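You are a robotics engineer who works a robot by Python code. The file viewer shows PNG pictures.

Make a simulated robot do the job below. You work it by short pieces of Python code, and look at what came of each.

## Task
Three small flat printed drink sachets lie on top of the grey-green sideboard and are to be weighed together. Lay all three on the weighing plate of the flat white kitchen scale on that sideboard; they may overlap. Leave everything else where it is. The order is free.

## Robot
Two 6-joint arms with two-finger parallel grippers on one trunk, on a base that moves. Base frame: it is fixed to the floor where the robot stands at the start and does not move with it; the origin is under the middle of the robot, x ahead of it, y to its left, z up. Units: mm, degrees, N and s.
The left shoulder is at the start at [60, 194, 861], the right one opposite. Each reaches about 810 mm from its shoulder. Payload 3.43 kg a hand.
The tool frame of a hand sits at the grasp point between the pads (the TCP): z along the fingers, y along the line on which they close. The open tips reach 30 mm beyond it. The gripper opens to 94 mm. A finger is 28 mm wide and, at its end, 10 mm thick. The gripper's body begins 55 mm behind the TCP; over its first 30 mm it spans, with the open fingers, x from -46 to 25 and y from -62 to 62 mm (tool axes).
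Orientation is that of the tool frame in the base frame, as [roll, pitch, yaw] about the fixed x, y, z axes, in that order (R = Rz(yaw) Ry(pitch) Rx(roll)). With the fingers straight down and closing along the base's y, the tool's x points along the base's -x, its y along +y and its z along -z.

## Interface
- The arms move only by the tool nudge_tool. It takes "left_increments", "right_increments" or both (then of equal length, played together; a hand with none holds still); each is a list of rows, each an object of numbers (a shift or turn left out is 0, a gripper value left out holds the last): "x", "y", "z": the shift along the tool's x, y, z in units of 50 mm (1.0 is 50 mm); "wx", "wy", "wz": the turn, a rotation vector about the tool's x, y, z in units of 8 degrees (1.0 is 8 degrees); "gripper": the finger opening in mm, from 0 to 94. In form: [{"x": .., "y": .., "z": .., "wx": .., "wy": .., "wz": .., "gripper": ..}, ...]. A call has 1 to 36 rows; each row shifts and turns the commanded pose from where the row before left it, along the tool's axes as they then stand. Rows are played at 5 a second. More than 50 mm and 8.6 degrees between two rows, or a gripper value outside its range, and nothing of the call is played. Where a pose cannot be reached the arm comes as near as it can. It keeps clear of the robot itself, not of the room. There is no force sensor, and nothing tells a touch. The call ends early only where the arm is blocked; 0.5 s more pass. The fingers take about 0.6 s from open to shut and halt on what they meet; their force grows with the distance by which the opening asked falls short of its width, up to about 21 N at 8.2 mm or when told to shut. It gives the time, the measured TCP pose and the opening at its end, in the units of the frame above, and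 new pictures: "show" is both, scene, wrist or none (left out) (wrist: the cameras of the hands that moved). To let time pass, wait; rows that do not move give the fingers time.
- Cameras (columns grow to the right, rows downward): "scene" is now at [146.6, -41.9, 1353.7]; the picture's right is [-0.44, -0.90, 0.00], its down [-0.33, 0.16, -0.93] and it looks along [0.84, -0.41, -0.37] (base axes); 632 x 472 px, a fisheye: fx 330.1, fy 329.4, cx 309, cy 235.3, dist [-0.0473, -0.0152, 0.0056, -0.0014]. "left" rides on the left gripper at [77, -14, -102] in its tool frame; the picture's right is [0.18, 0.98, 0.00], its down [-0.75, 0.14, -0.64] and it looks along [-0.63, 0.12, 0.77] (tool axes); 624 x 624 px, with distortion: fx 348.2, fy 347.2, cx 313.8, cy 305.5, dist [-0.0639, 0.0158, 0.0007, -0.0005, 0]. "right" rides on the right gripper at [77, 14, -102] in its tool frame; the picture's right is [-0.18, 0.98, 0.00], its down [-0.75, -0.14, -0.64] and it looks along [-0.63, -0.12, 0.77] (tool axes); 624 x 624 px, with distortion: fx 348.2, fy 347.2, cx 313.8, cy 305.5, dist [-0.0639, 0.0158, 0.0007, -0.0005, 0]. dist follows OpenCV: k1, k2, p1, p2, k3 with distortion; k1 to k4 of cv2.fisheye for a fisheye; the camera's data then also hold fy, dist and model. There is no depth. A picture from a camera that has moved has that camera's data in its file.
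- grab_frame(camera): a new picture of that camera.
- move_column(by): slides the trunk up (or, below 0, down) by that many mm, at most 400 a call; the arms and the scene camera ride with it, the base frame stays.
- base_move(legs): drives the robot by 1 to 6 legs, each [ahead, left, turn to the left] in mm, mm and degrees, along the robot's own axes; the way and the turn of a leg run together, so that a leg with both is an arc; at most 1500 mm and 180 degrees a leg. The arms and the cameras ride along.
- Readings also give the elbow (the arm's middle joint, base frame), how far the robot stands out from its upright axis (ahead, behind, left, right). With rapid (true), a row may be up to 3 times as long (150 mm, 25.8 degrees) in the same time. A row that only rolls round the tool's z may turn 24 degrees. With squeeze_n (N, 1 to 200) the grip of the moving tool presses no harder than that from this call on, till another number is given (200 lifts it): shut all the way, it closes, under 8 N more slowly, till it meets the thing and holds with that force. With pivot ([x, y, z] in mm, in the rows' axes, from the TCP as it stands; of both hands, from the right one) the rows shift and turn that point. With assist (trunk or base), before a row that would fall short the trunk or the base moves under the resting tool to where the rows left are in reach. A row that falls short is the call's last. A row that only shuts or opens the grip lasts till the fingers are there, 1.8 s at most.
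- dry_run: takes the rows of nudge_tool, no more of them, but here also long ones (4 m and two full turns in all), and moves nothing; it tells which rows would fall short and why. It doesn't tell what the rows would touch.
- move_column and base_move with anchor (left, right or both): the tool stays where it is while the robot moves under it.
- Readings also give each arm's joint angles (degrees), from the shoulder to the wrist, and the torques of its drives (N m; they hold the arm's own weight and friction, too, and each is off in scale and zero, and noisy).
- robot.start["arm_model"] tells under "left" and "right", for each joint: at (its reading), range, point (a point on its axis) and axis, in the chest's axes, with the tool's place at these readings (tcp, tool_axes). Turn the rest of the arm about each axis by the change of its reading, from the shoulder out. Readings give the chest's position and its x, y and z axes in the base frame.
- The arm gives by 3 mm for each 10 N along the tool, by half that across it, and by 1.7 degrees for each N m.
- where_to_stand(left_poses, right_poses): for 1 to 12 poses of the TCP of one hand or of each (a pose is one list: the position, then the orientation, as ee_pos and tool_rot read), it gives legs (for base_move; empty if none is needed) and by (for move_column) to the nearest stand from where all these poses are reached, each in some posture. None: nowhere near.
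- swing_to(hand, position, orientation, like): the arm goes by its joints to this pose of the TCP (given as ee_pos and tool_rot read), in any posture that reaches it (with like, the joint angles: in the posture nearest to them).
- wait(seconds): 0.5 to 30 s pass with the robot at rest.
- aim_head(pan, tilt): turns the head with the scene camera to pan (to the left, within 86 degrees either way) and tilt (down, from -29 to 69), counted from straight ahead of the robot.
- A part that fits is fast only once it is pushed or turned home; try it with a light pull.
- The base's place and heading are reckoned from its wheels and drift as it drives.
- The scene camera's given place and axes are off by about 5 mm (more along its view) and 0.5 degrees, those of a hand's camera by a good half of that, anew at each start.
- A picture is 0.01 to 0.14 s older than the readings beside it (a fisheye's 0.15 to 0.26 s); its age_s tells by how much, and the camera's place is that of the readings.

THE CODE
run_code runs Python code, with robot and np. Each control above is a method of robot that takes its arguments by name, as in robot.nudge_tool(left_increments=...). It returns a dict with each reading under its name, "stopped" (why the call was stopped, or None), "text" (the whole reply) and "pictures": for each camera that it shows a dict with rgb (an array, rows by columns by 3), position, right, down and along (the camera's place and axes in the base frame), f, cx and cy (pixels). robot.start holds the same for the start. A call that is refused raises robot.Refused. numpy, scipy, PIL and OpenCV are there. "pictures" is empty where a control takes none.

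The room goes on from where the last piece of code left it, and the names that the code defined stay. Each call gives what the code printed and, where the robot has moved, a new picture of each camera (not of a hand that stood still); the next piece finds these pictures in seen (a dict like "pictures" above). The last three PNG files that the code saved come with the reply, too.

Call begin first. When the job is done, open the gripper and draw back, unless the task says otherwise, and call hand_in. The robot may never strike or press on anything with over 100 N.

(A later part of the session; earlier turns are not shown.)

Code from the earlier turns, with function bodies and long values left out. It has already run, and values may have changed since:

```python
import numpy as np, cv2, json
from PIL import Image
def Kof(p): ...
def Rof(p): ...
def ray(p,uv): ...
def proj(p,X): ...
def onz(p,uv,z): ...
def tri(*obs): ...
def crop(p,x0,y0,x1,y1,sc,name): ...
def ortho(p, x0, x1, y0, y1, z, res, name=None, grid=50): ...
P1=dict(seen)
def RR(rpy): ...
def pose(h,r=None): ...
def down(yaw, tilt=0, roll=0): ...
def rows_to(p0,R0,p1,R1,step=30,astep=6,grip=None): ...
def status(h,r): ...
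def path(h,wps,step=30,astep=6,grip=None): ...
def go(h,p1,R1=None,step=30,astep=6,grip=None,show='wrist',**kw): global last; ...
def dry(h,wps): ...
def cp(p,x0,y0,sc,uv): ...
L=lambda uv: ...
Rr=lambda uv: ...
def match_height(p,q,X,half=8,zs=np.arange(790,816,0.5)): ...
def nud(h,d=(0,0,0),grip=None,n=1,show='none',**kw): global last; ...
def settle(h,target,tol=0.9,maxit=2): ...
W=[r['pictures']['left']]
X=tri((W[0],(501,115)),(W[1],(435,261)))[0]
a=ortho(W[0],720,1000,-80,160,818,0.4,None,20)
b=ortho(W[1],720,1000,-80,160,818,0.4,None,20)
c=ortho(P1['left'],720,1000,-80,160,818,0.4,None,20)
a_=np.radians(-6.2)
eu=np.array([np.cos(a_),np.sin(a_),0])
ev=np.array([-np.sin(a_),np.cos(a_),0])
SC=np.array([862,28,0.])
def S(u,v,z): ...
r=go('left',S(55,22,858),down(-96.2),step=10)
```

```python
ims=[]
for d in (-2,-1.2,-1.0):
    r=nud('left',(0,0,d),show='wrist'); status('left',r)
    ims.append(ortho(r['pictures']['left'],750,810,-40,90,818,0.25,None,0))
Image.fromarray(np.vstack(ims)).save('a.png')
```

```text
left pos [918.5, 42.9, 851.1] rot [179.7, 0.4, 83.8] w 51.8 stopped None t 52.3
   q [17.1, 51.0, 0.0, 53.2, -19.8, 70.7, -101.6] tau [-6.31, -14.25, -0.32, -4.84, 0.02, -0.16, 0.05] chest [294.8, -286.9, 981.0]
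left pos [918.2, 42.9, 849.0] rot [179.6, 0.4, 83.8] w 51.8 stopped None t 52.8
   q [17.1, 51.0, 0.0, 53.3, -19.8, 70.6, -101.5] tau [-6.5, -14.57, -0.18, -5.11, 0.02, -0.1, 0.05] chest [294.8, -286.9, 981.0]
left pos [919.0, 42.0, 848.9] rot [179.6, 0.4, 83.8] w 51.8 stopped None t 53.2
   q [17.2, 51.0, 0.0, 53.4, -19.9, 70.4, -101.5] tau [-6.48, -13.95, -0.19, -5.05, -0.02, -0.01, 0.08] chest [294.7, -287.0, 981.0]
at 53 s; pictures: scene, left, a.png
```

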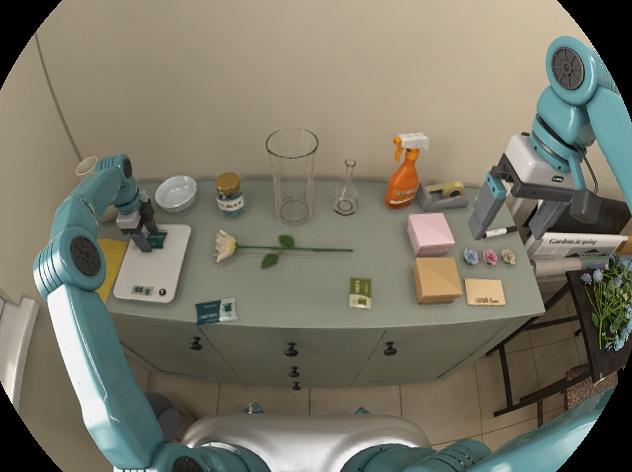

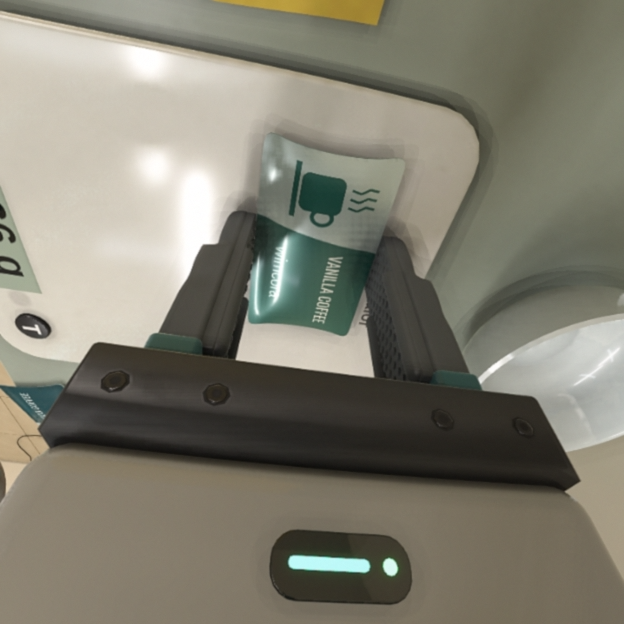

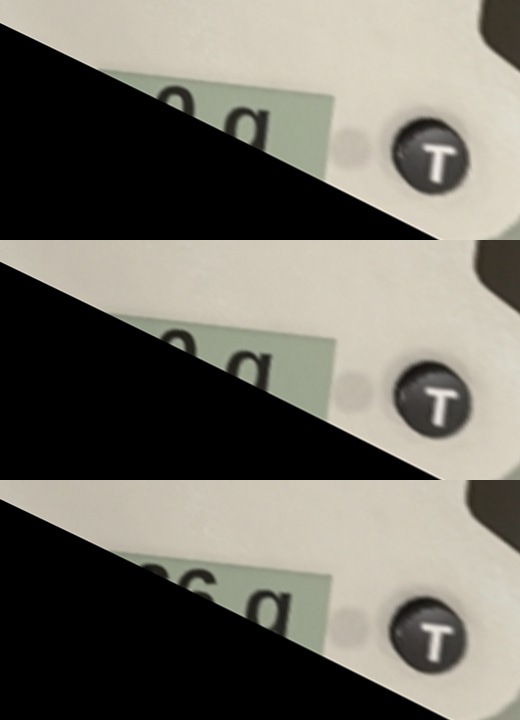

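```python
r=nud('left',(0,0,0.5))
r=nud('left',grip=62); status('left',r)
r=nud('left',(0,0,15),n=3)
r=go('left',S(30,22,930),down(-96.2),step=20)
ortho(r['pictures']['left'],720,1000,-80,160,818,0.3,'a.png',20)
```

```text
left pos [919.0, 43.1, 849.5] rot [179.7, 0.4, 83.8] w 61.6 stopped None t 54.4
   q [17.1, 51.0, 0.0, 53.3, -19.9, 70.6, -101.5] tau [-6.45, -14.33, -0.46, -5.13, 0.04, -0.1, 0.05] chest [294.7, -287.0, 981.0]
left pos [894.9, 45.1, 930.5] rot [-179.7, 0.0, 83.9] w 61.6 stopped None t 56.7
   q [14.8, 41.6, 0.0, 55.9, -20.0, 78.1, -101.5] tau [-6.13, -13.19, -0.31, -5.42, 0.02, 0.04, 0.0] chest [294.6, -288.2, 980.9]
at 57 s; pictures: scene, left, a.png
```

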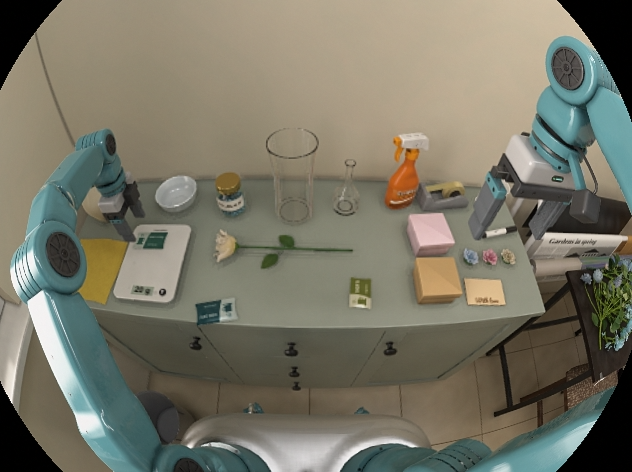

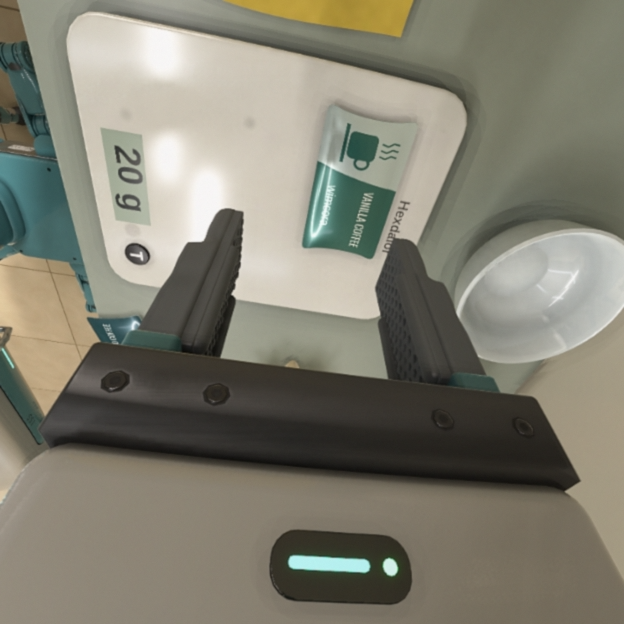

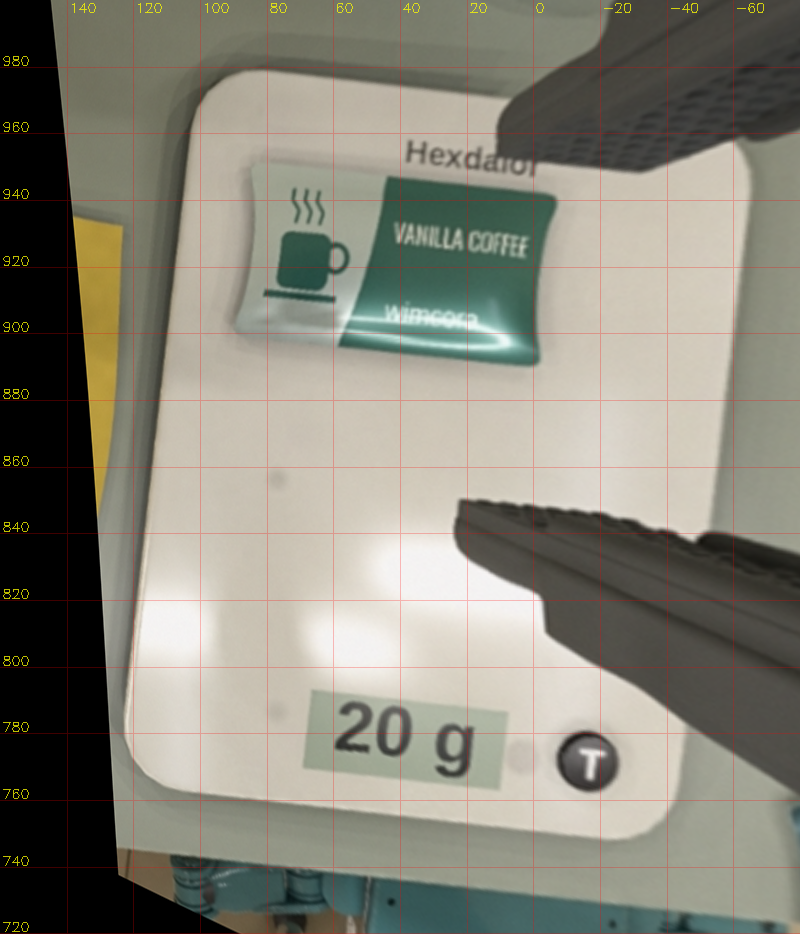

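```python
dry('right',[([560,-700,1175],down(-6))])
r=go('right',[560,-700,1175],down(-6),step=35)
dry('left',[([800,-100,940],down(-70)),([745,-450,930],down(-11)),([745,-450,830],down(-11)),([745,-450,930],down(-11)),([790,-100,930],down(-8)),(S(0,-52,930),down(-6.2)),(S(0,-52,848),down(-6.2))])
```

```text
every row is in reach
right pos [557.7, -699.7, 1173.6] rot [179.9, 0.1, 174.1] w 94.0 stopped None t 58.2
   q [9.8, -7.8, 0.0, 80.2, -20.2, 103.2, -15.2] tau [-2.9, -6.3, 0.34, -3.03, -0.11, 0.0, 0.05] chest [294.1, -287.1, 980.8]
left hand would fall short: row 2, 3, 4 (row 2: the arm would meet the robot's body; short by 21.0 mm and 3.0 degrees; another posture of the arm reaches the last pose; with assist the robot looks for a place from which the rows are in reach)
at 58 s; pictures: scene, right
```

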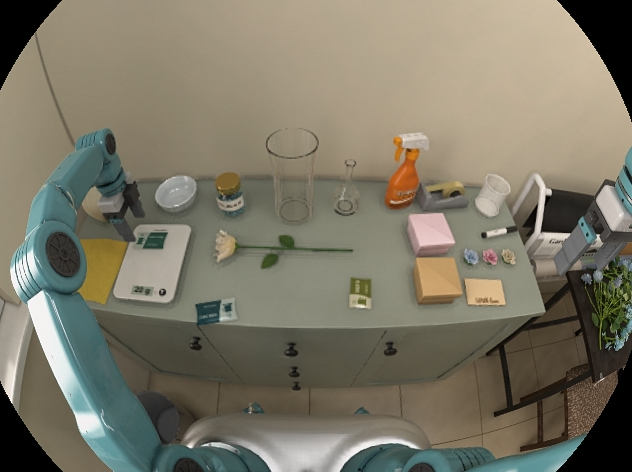

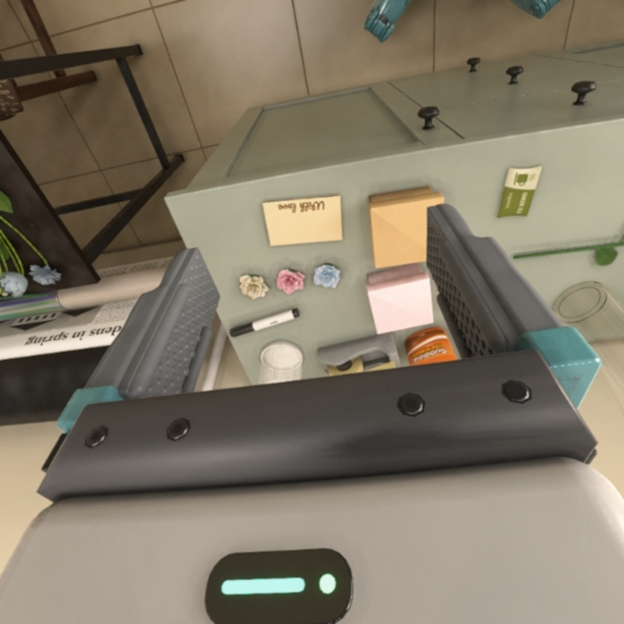

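```python
r=go('left',[790,-60,960],down(-50),step=30)
last=robot.base_move(legs=[[0,-70,0]]); print(last['text'])
dry('left',[([745,-450,930],down(-11)),([745,-450,830],down(-11)),([745,-450,930],down(-11)),([790,-100,930],down(-8)),(S(0,-52,930),down(-6.2)),(S(0,-52,848),down(-6.2)),(S(-17,24,900),down(-96.2)),(S(-17,24,848),down(-96.2))])
```

```text
left pos [791.5, -59.2, 957.2] rot [179.9, 0.0, 130.1] w 61.6 stopped None t 60.3
   q [2.1, 19.8, 0.0, 95.4, -22.2, 65.7, -36.7] tau [-4.49, -8.52, -0.21, -5.11, 0.14, 0.04, 0.02] chest [294.2, -287.7, 981.2]
time_s: 62.5
left_ee_pos: [783.9, -127.6, 959.4]
left_tool_rot: [179.9, 0.1, 130.0]
left_width: 61.6
left_joint angles: [2.1, 19.8, 0.0, 95.3, -22.1, 65.7, -36.9]
left_joint torques: [-4.82, -8.82, -0.34, -5.15, 0.06, -0.06, 0.04]
left_elbow: [518.4, -77.1, 1251.1]
right_ee_pos: [551.4, -769.1, 1173.7]
right_tool_rot: [180.0, 0.0, 174.1]
right_width: 94.0
right_joint angles: [9.6, -7.7, 0.0, 80.1, -20.3, 103.3, -15.1]
right_joint torques: [-2.23, -6.11, 0.36, -3.28, -0.01, 0.08, 0.0]
right_elbow: [306.9, -662.6, 1284.5]
trunk travel left (down, up): [-410.0, 180.0]
robot x, y, heading: [292.0, -355.9, -5.8]
stands out: [522.0, 300.0, 360.0, 446.0]
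chest position: [288.3, -356.3, 980.8]
chest axes: [[0.9948, -0.1023, -0.0002], [0.1023, 0.9948, 0.0], [0.0002, 0.0, 1.0]]
head pan, tilt: [0.0, 52.0]
every row is in reach
at 63 s; pictures: scene, right, left
```

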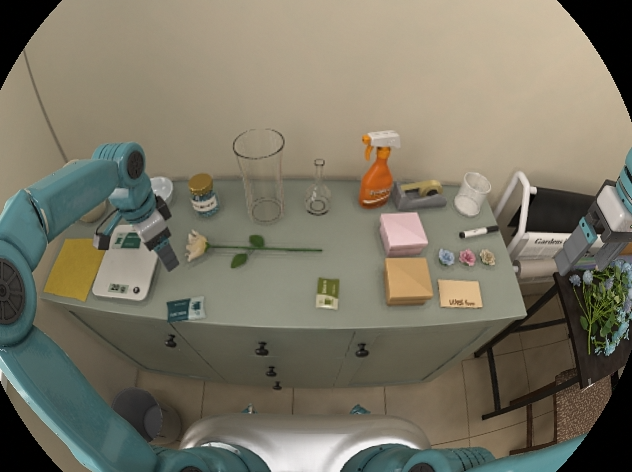

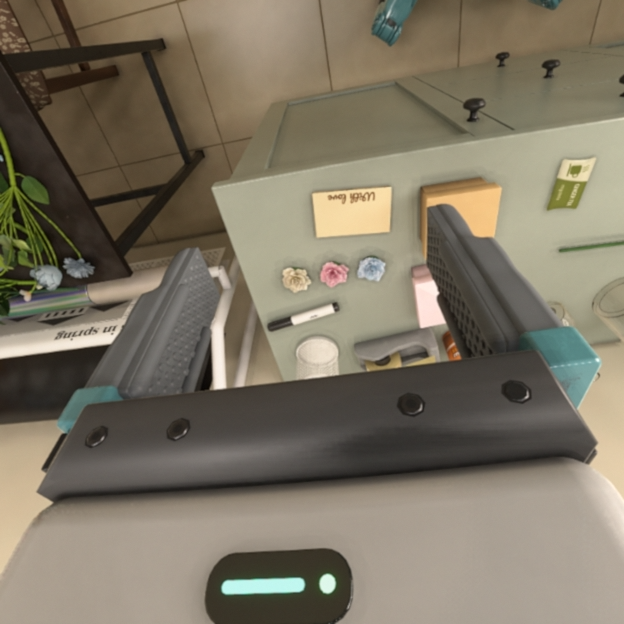

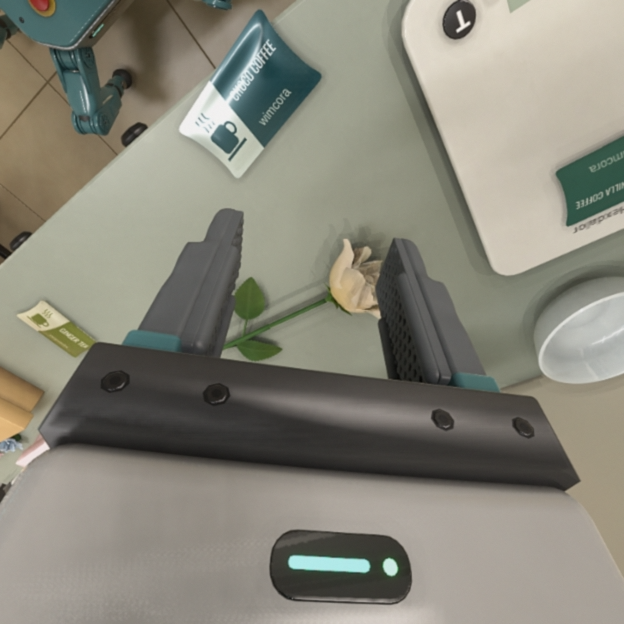

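```python
r=go('left',[745,-450,940],down(-11),step=35,grip=68)
r=go('left',[745,-450,865],down(-11),step=20)
last=robot.wait(seconds=1.0)
f=robot.grab_frame(camera='left')['pictures']['left']
ortho(f,680,810,-520,-380,802.5,0.15,'a.png',10)
```

```text
left pos [744.0, -449.6, 939.9] rot [179.7, -0.2, 169.2] w 68.0 stopped None t 65.0
   q [-35.1, 43.7, 0.0, 81.8, -17.8, 67.7, 38.8] tau [-5.02, -11.32, -0.3, -4.96, 0.16, -0.17, 0.02] chest [287.0, -355.4, 981.2]
left pos [745.1, -451.6, 865.6] rot [-179.7, 0.3, 169.1] w 68.0 stopped None t 66.3
   q [-32.5, 48.7, 0.0, 88.3, -20.4, 55.4, 40.9] tau [-5.16, -11.99, -0.09, -4.49, 0.0, -0.18, 0.08] chest [286.7, -355.6, 981.2]
at 67 s; pictures: scene, left, a.png
```

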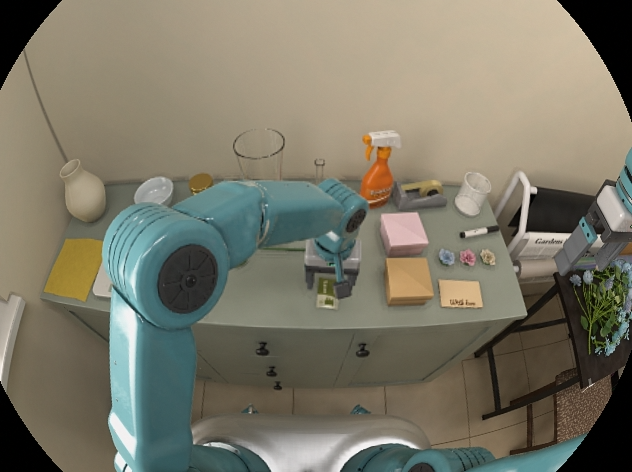

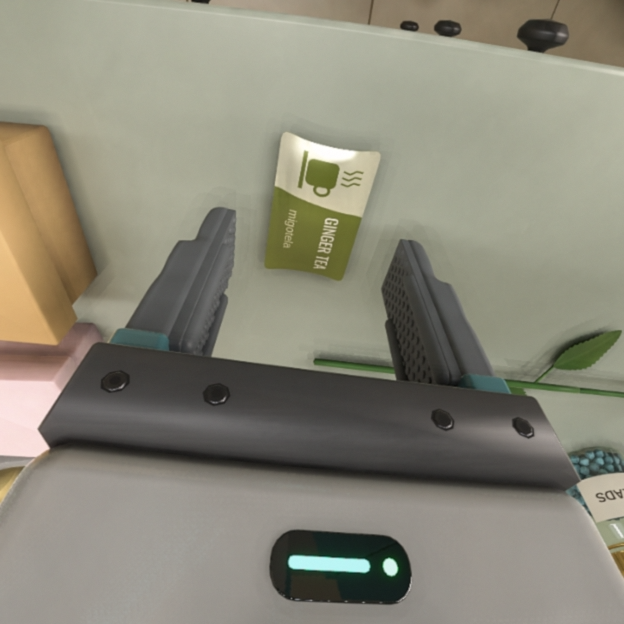

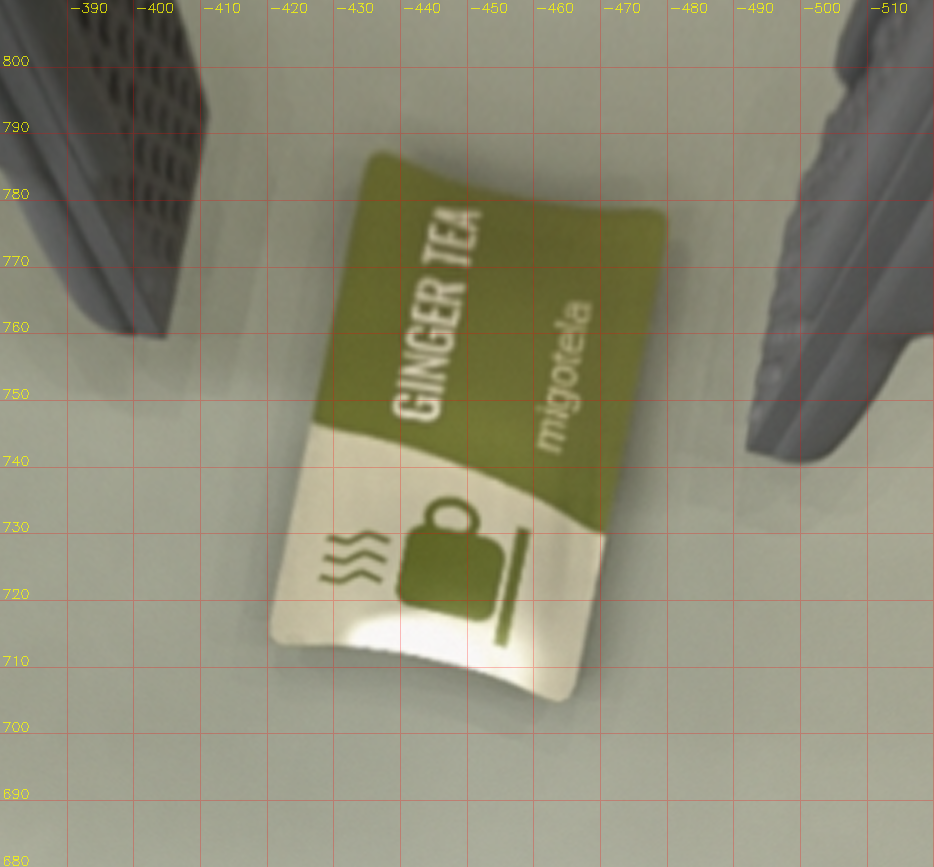

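```python
r=go('left',[745,-450.2,840],down(-11.6),step=8)
settle('left',[745,-450.2,835])
p,_=pose('left')
r=nud('left',(0,0,831.0-p[2]),n=2,show='wrist'); status('left',r)
ortho(r['pictures']['left'],680,810,-520,-380,802,0.15,'a.png',10)
```

```text
left pos [745.1, -449.5, 840.3] rot [-179.9, 0.0, 168.1] w 68.0 stopped None t 68.6
   q [-31.5, 51.1, 0.0, 89.5, -21.6, 52.3, 40.8] tau [-5.49, -12.32, -0.39, -4.39, 0.09, -0.09, 0.06] chest [286.7, -355.6, 981.2]
left pos [744.8, -449.6, 835.2] rot [180.0, -0.1, 168.3] w 68.0 stopped None t 69.3
   q [-31.3, 51.6, 0.0, 89.6, -21.8, 51.8, 41.0] tau [-5.86, -12.35, -0.31, -4.13, 0.09, -0.04, 0.04] chest [287.0, -356.4, 981.1]
left pos [744.4, -450.3, 833.3] rot [180.0, -0.1, 168.3] w 68.0 stopped None t 70.3
   q [-31.2, 52.1, 0.0, 89.7, -22.0, 51.2, 41.2] tau [-5.26, -12.25, -0.18, -3.93, 0.07, 0.02, -0.03] chest [286.9, -356.4, 981.1]
at 70 s; pictures: scene, left, a.png
```

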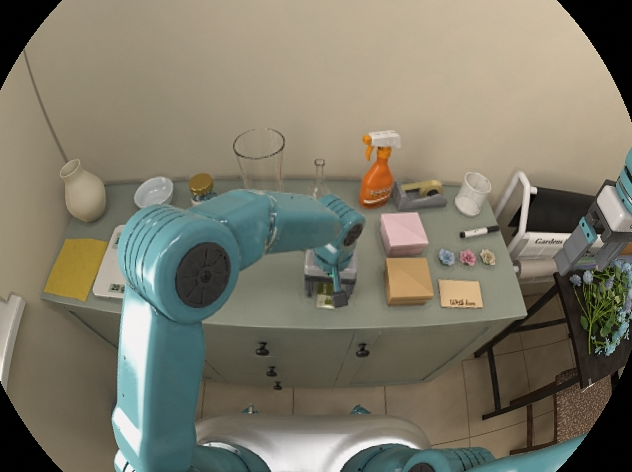

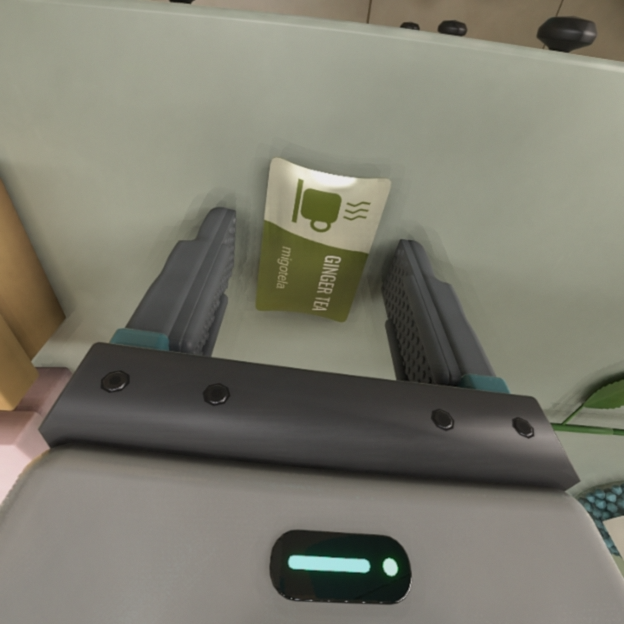

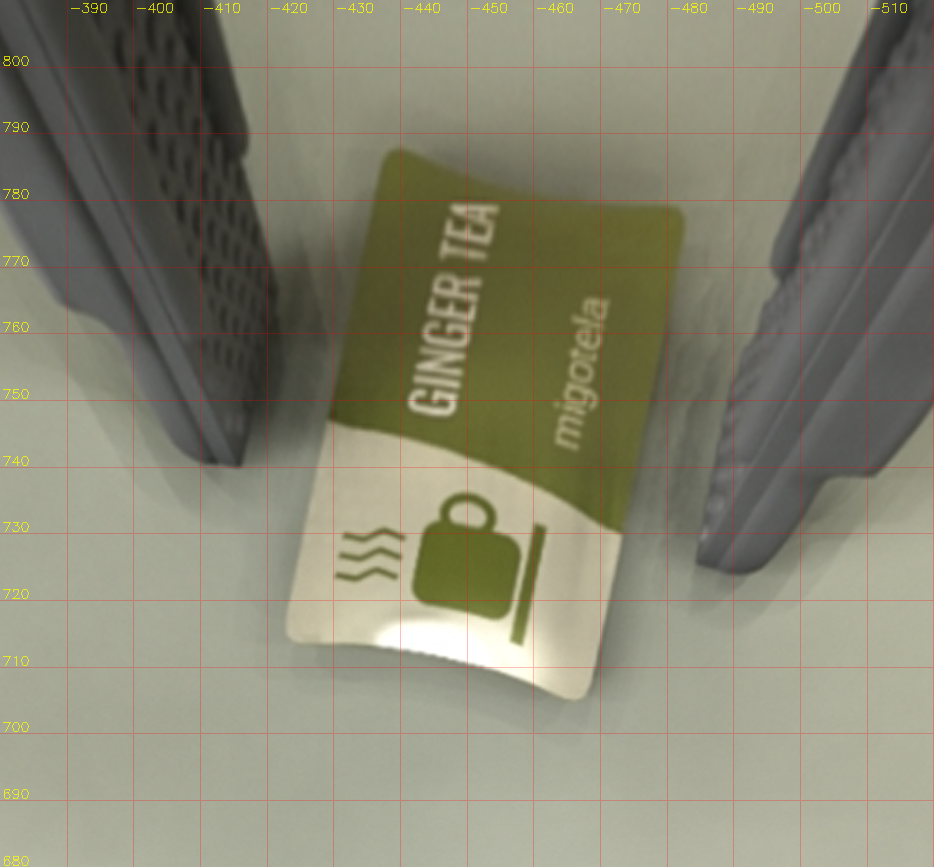

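```python
for i in range(4):
    r=nud('left',(0,0,-1)); status('left',r)
    if r['left_ee_pos'][2]<830.8 or r['left_joint torques'][1]>-11.3: break
```

```text
left pos [746.2, -450.4, 830.2] rot [-179.9, -0.1, 168.2] w 68.0 stopped None t 70.7
   q [-31.1, 52.2, 0.0, 89.5, -22.0, 51.2, 41.1] tau [-5.34, -11.66, -0.53, -4.76, 0.05, -0.07, 0.03] chest [286.9, -356.3, 981.1]
at 71 s; pictures: scene
```

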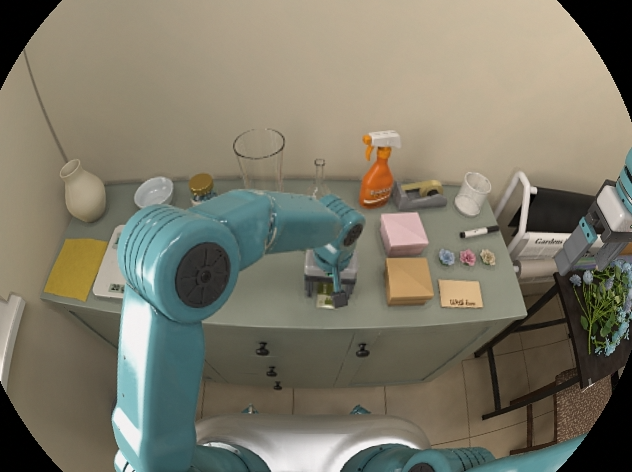

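```python
r=nud('left',grip=54); status('left',r)
r=nud('left',grip=35,squeeze_n=7); status('left',r)
r=nud('left',n=2,show='wrist'); g0=r['pictures']['left']
r=nud('left',(0,0,6),n=3); status('left',r)
r=nud('left',(0,0,16),n=3,show='wrist'); status('left',r)
Image.fromarray(np.hstack([g0['rgb'][100:380,160:480],r['pictures']['left']['rgb'][100:380,160:480]])).resize((1280,560),Image.BICUBIC).save('a.png')
```

```text
left pos [746.1, -450.4, 830.2] rot [-179.9, -0.1, 168.2] w 55.5 stopped None t 71.9
   q [-31.1, 52.2, 0.0, 89.5, -22.1, 51.2, 41.1] tau [-5.55, -12.13, -0.18, -4.33, 0.04, -0.11, 0.04] chest [286.9, -356.3, 981.1]
left pos [746.0, -450.4, 830.2] rot [-179.9, -0.1, 168.2] w 45.5 stopped None t 73.1
   q [-31.1, 52.2, 0.0, 89.5, -22.1, 51.2, 41.1] tau [-5.5, -12.05, -0.24, -4.38, 0.07, -0.09, 0.07] chest [286.9, -356.3, 981.1]
left pos [745.3, -450.0, 836.2] rot [-179.9, -0.1, 168.2] w 45.5 stopped None t 74.7
   q [-31.4, 51.5, 0.0, 89.5, -21.8, 51.9, 41.0] tau [-5.76, -12.54, -0.31, -4.03, 0.09, 0.01, 0.08] chest [287.0, -356.3, 981.1]
left pos [745.6, -450.3, 853.6] rot [179.9, -0.1, 168.2] w 45.5 stopped None t 75.7
   q [-32.0, 50.1, 0.0, 88.7, -20.9, 54.2, 40.4] tau [-5.42, -12.07, -0.36, -4.63, 0.08, -0.01, 0.03] chest [286.7, -356.2, 981.1]
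at 76 s; pictures: scene, left, a.png
```

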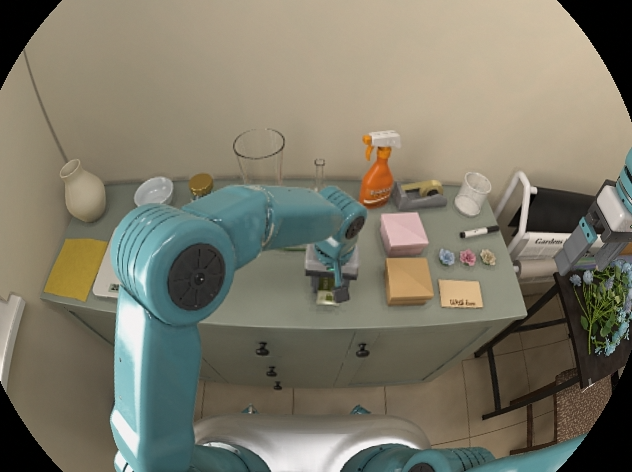

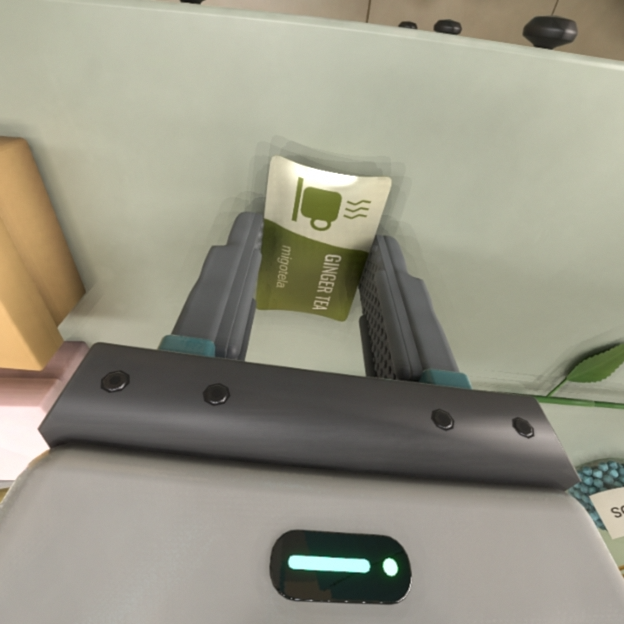

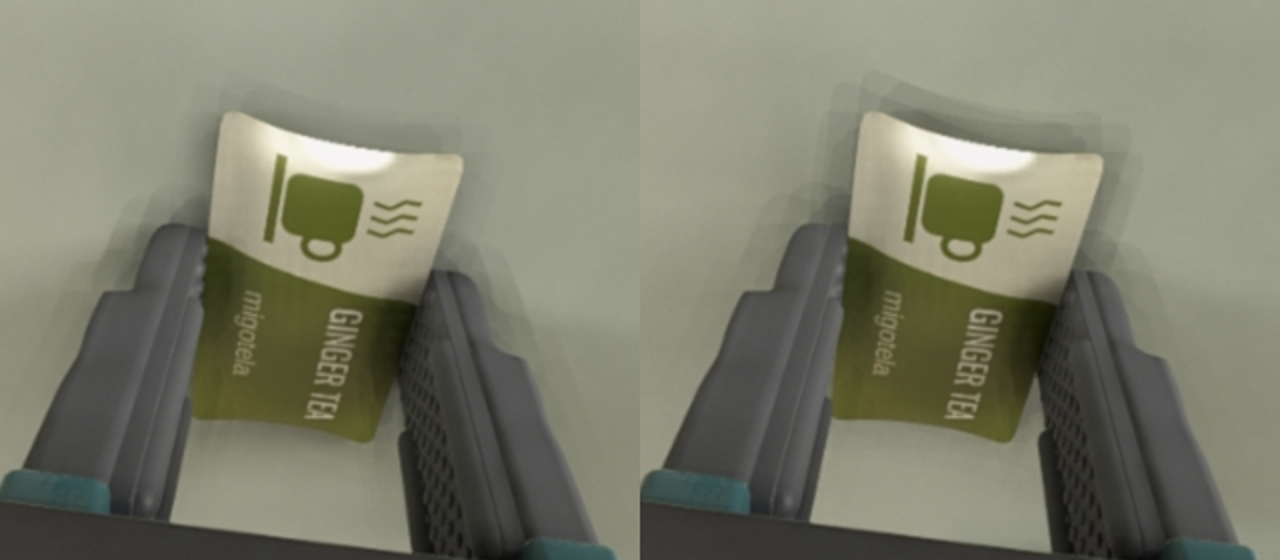

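```python
r=go('left',[760,-440,935],down(-10),step=20)
r=go('left',[790,-100,935],down(-7),step=25)
r=go('left',S(0,-52,925),down(-6.2),step=20)
r=go('left',S(0,-52,880),down(-6.2),step=15)
ortho(r['pictures']['left'],720,1000,-90,150,818.5,0.3,'a.png',20)
```

```text
left pos [761.0, -438.4, 933.2] rot [-179.9, -0.1, 169.7] w 45.5 stopped None t 77.3
   q [-32.7, 44.4, 0.0, 80.8, -18.1, 67.1, 37.3] tau [-5.39, -11.2, -0.4, -5.09, 0.03, -0.09, 0.09] chest [287.0, -356.5, 981.1]
left pos [787.7, -102.5, 935.7] rot [179.8, 0.1, 173.2] w 45.5 stopped None t 80.5
   q [6.7, 21.1, 0.0, 96.0, -22.8, 62.2, 2.9] tau [-5.13, -8.86, -0.2, -4.63, -0.04, -0.11, 0.1] chest [287.0, -356.7, 981.1]
left pos [855.3, -22.9, 923.9] rot [180.0, 0.0, 173.7] w 45.5 stopped None t 82.3
   q [15.8, 34.5, 0.0, 70.2, -20.4, 70.8, -10.2] tau [-6.11, -12.74, -0.2, -4.82, -0.06, -0.14, 0.1] chest [286.5, -356.6, 981.1]
left pos [856.4, -24.9, 879.7] rot [179.9, -0.1, 174.2] w 45.5 stopped None t 83.2
   q [17.2, 37.1, 0.0, 74.1, -21.4, 64.3, -8.5] tau [-5.79, -12.59, -0.16, -5.12, 0.06, -0.07, 0.07] chest [286.9, -356.4, 981.1]
at 83 s; pictures: scene, left, a.png
```

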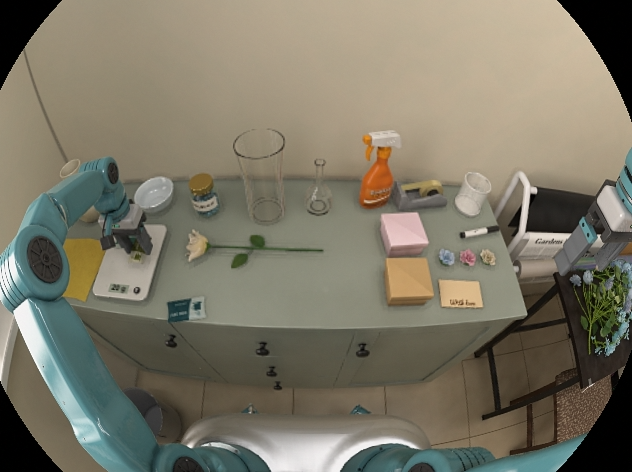

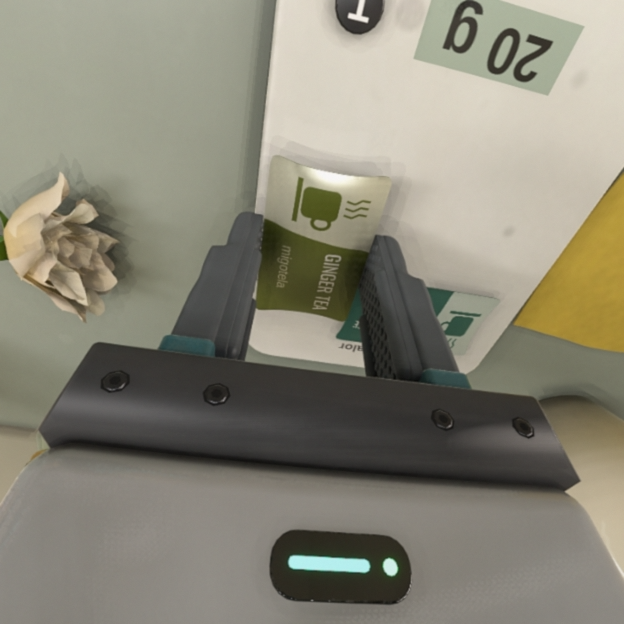

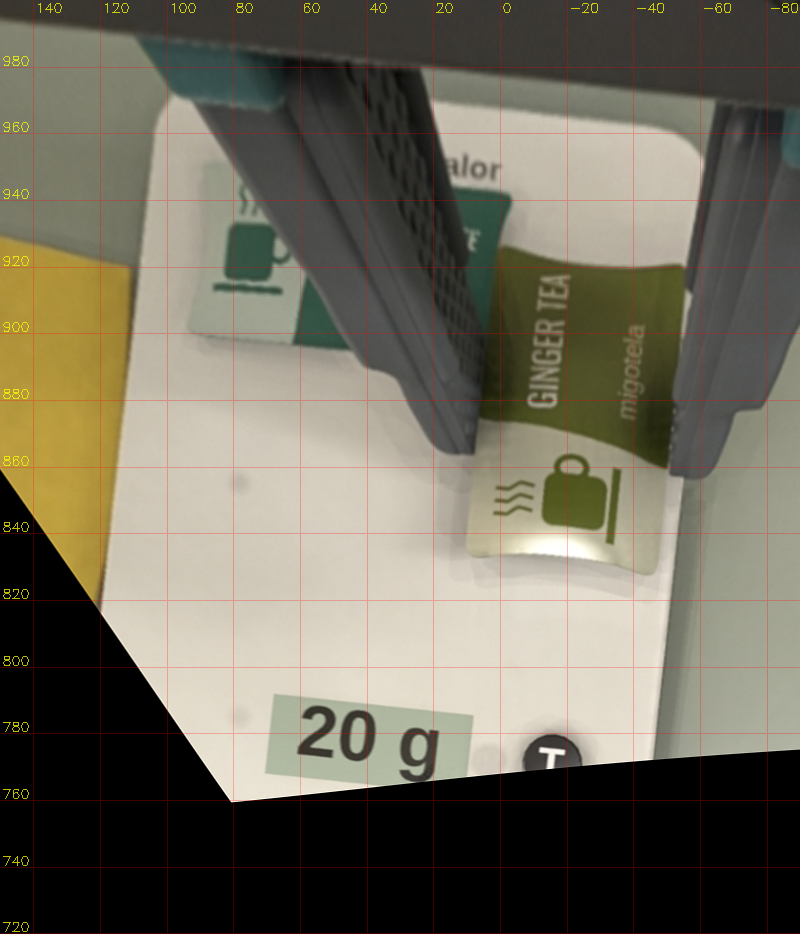

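```python
SC=np.array([862,30.5,0.])
r=go('left',S(-6,-51,858),down(-6.2),step=8)
settle('left',S(-6,-51,853))
ims=[]
for d in (-2,-1.2):
    r=nud('left',(0,0,d),show='wrist'); status('left',r)
    ims.append(r['pictures']['left']['rgb'][0:380,150:624])
Image.fromarray(np.hstack(ims)).save('a.png')
```

```text
left pos [850.9, -18.6, 857.1] rot [-180.0, -0.1, 173.7] w 45.5 stopped None t 84.2
   q [18.7, 37.8, 0.0, 76.8, -21.9, 60.6, -9.1] tau [-6.05, -12.9, -0.23, -4.61, -0.03, -0.15, 0.09] chest [287.0, -356.2, 981.1]
left pos [851.0, -18.8, 853.5] rot [-180.0, 0.0, 173.7] w 45.5 stopped None t 85.5
   q [18.9, 38.1, 0.0, 77.2, -22.1, 59.9, -8.9] tau [-5.73, -12.52, -0.23, -4.39, 0.04, -0.12, 0.07] chest [286.9, -356.2, 981.1]
left pos [852.3, -18.8, 851.8] rot [-180.0, 0.0, 173.7] w 45.5 stopped None t 86.0
   q [18.9, 38.2, 0.0, 77.3, -22.1, 59.7, -8.9] tau [-5.68, -12.46, -0.17, -4.37, 0.01, -0.1, 0.08] chest [287.0, -356.3, 981.1]
left pos [851.3, -19.5, 852.0] rot [-180.0, 0.0, 173.7] w 45.5 stopped None t 86.5
   q [18.9, 38.3, 0.0, 77.3, -22.1, 59.6, -8.9] tau [-5.55, -12.65, -0.41, -4.63, 0.0, -0.12, 0.11] chest [286.9, -356.3, 981.1]
at 87 s; pictures: scene, left, a.png
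```

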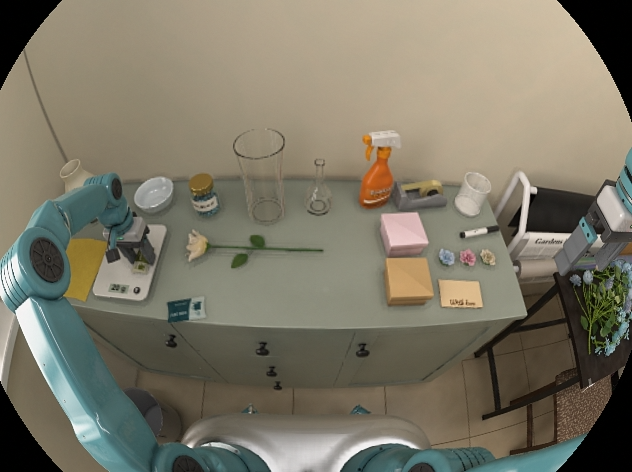

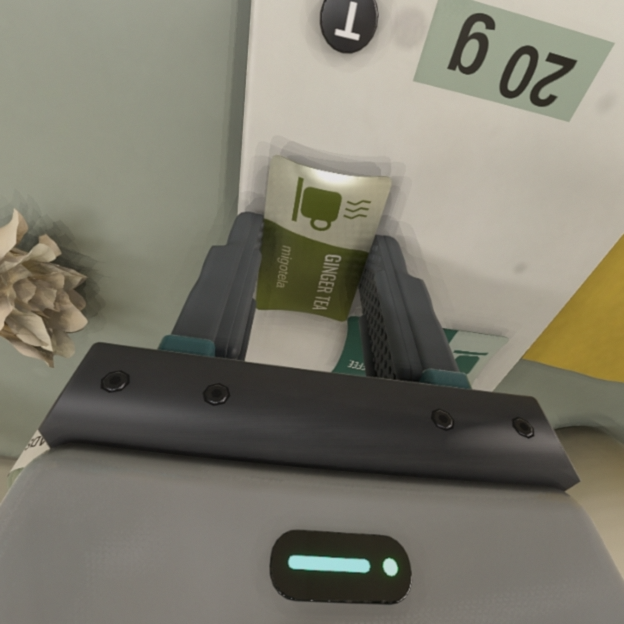

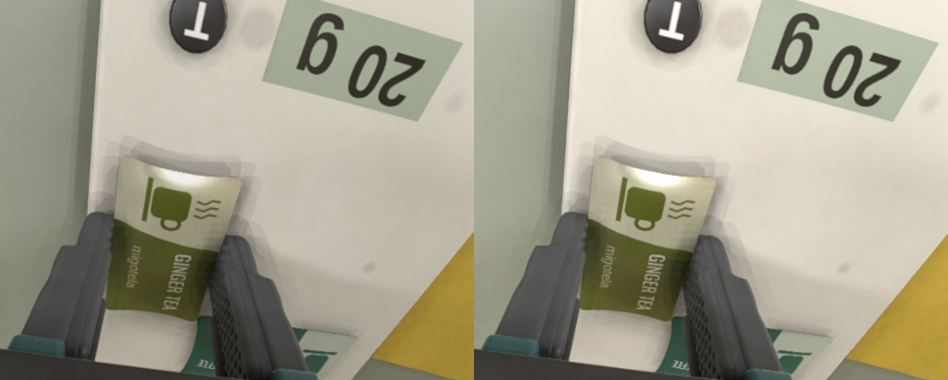

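```python
ims=[]
for d in (-1.2,-0.8):
    r=nud('left',(0,0,d),show='wrist'); status('left',r)
    ims.append(r['pictures']['left']['rgb'][0:380,150:624])
Image.fromarray(np.hstack(ims)).save('a.png')
```

```text
left pos [850.6, -20.1, 849.7] rot [-180.0, 0.0, 173.7] w 45.5 stopped None t 87.0
   q [19.0, 38.4, 0.0, 77.4, -22.2, 59.4, -8.8] tau [-5.48, -12.58, -0.35, -4.61, 0.02, -0.12, 0.08] chest [286.9, -356.3, 981.1]
left pos [852.6, -19.7, 849.9] rot [-180.0, 0.0, 173.7] w 45.5 stopped None t 87.5
   q [19.0, 38.5, 0.0, 77.4, -22.2, 59.3, -8.8] tau [-5.56, -12.68, -0.21, -4.62, -0.01, -0.12, 0.08] chest [286.9, -356.3, 981.1]
at 88 s; pictures: scene, a.png
```

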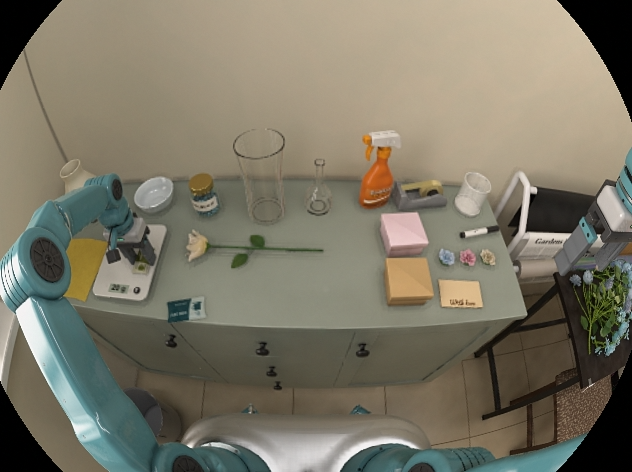

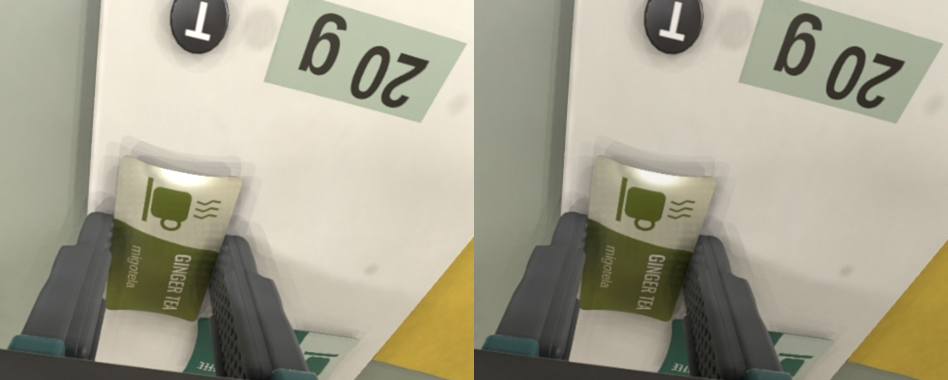

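```python
r=nud('left',(0,0,-1.0)); r=nud('left',n=2,show='wrist'); status('left',r)
Image.fromarray(r['pictures']['left']['rgb'][0:380,150:624]).save('a.png')
```

```text
left pos [852.5, -19.7, 849.4] rot [-180.0, 0.0, 173.7] w 45.5 stopped None t 88.5
   q [19.1, 38.5, 0.0, 77.4, -22.2, 59.2, -8.9] tau [-5.35, -12.02, -0.28, -4.04, 0.02, -0.03, 0.04] chest [286.8, -356.4, 981.1]
at 89 s; pictures: scene, a.png
```

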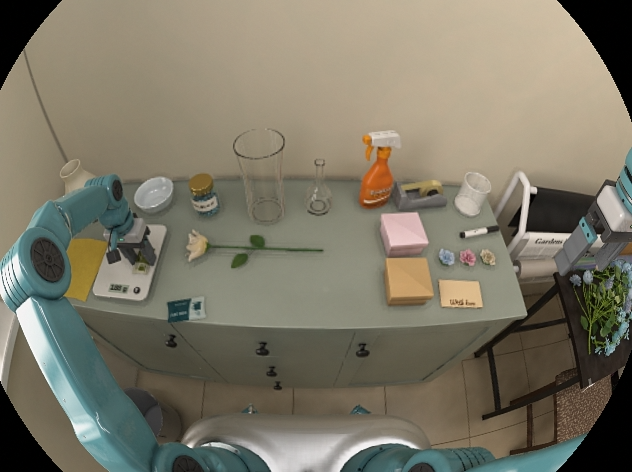

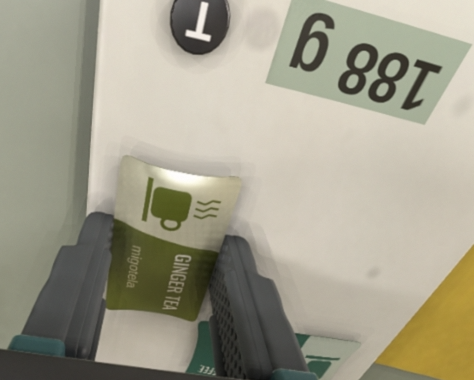

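```python
r=nud('left',(0,0,0.7))
r=nud('left',grip=55); status('left',r)
r=nud('left',(0,0,15),n=3)
r=go('left',S(-6,-30,930),down(-6.2),step=20)
ortho(r['pictures']['left'],720,1000,-90,150,818.5,0.3,'a.png',20)
r=go('left',[740,-135,940],down(-84),step=25,grip=72)
r=go('left',[727,-145,868],down(-84),step=20)
last=robot.wait(seconds=1.0)
f=robot.grab_frame(camera='left')['pictures']['left']
ortho(f,670,790,-210,-60,803,0.15,'b.png',10)
```

```text
left pos [851.0, -19.5, 850.0] rot [-180.0, -0.1, 173.7] w 54.4 stopped None t 89.4
   q [19.1, 38.5, 0.0, 77.5, -22.2, 59.3, -8.9] tau [-5.83, -12.72, -0.39, -4.76, 0.03, -0.09, 0.07] chest [286.9, -356.3, 981.1]
left pos [852.5, 1.4, 930.0] rot [-180.0, 0.0, 173.7] w 54.4 stopped None t 91.7
   q [18.3, 34.2, 0.0, 67.6, -19.9, 72.7, -13.6] tau [-5.54, -12.17, -0.33, -5.17, 0.02, -0.05, 0.08] chest [286.9, -356.3, 981.1]
left pos [739.1, -134.6, 941.3] rot [179.7, 0.3, 95.9] w 71.5 stopped None t 94.8
   q [1.8, 13.9, 0.0, 108.6, -23.4, 58.9, -67.6] tau [-4.16, -7.51, -0.38, -4.75, 0.04, 0.0, 0.09] chest [287.1, -356.2, 981.1]
left pos [726.6, -144.4, 868.5] rot [-179.6, 0.0, 95.9] w 71.5 stopped None t 96.3
   q [4.2, 19.6, 0.0, 117.0, -28.3, 45.9, -61.9] tau [-4.77, -7.75, -0.13, -4.21, 0.12, 0.0, 0.08] chest [287.0, -356.3, 981.1]
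at 97 s; pictures: scene, left, a.png, b.png
```

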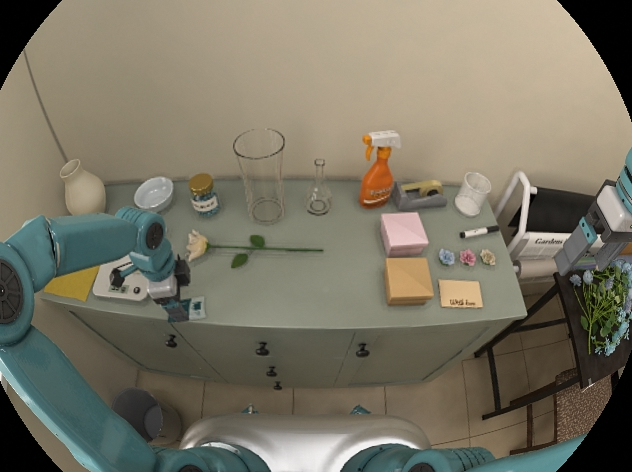

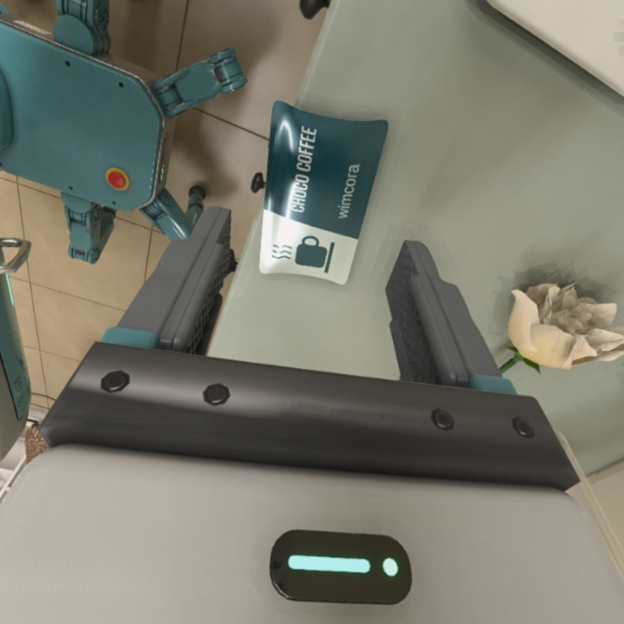

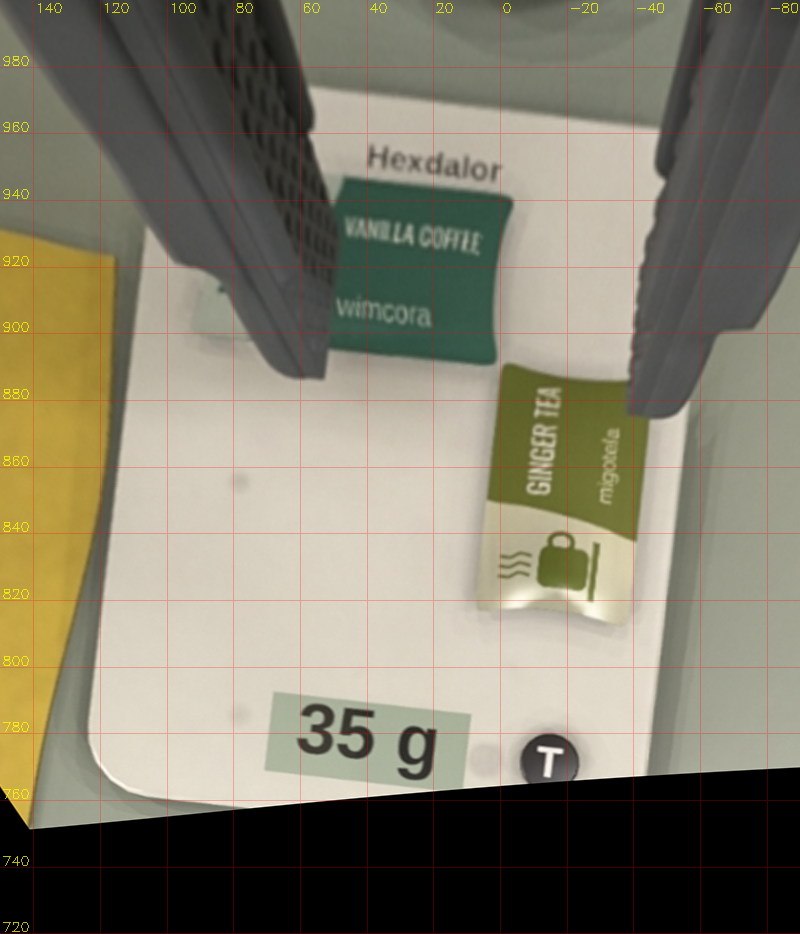

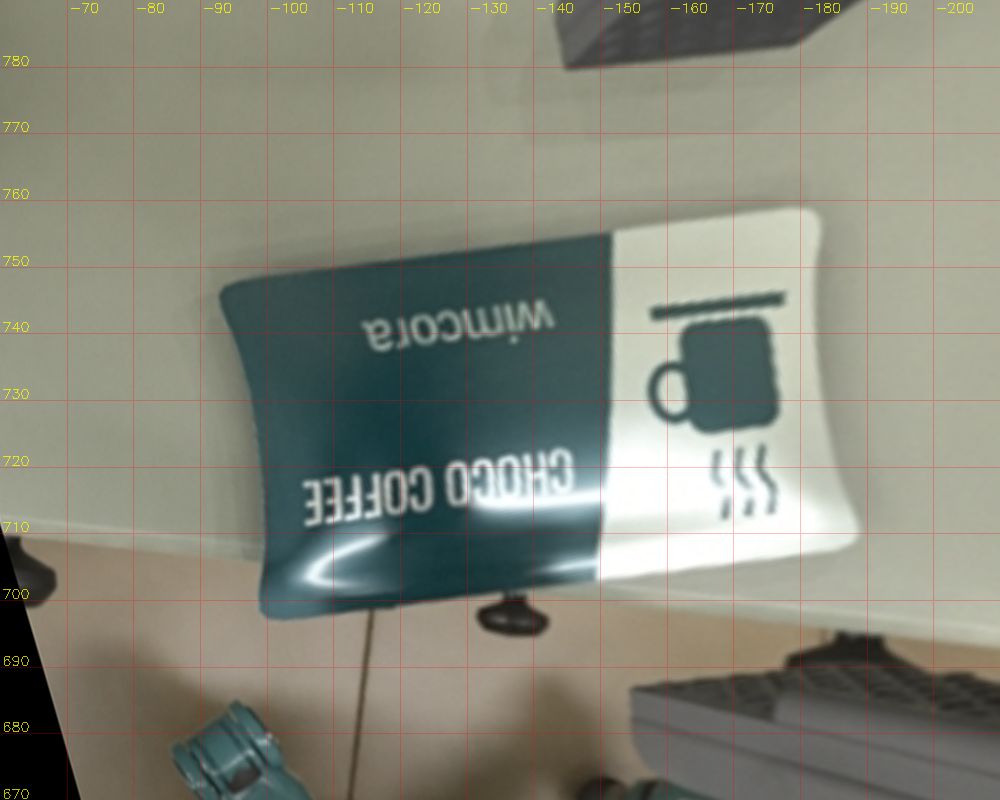

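```python
r=go('left',[727.3,-140.5,842],down(-82.6),step=8)
settle('left',[727.3,-140.5,836])
p,_=pose('left')
r=nud('left',(0,0,832.0-p[2]),n=2,show='wrist'); status('left',r)
ortho(r['pictures']['left'],670,790,-210,-60,802.5,0.15,'a.png',10)
```

```text
left pos [728.2, -139.8, 841.0] rot [-179.9, -0.1, 97.4] w 71.5 stopped None t 98.6
   q [6.2, 22.6, 0.0, 118.5, -31.4, 41.2, -58.5] tau [-4.93, -8.89, -0.33, -3.78, 0.1, -0.02, 0.02] chest [286.9, -356.3, 981.1]
left pos [727.4, -141.1, 837.4] rot [-179.9, -0.2, 97.4] w 71.5 stopped None t 99.8
   q [6.3, 23.3, 0.0, 118.5, -31.9, 40.5, -58.0] tau [-4.58, -8.13, -0.28, -3.61, 0.1, 0.01, 0.02] chest [286.9, -356.3, 981.1]
left pos [728.8, -140.2, 831.9] rot [180.0, -0.1, 97.4] w 71.5 stopped None t 100.5
   q [6.8, 24.0, 0.0, 118.7, -32.5, 39.6, -57.6] tau [-4.39, -8.52, -0.29, -3.29, 0.02, -0.14, 0.02] chest [286.9, -356.3, 981.1]
at 101 s; pictures: scene, left, a.png
```

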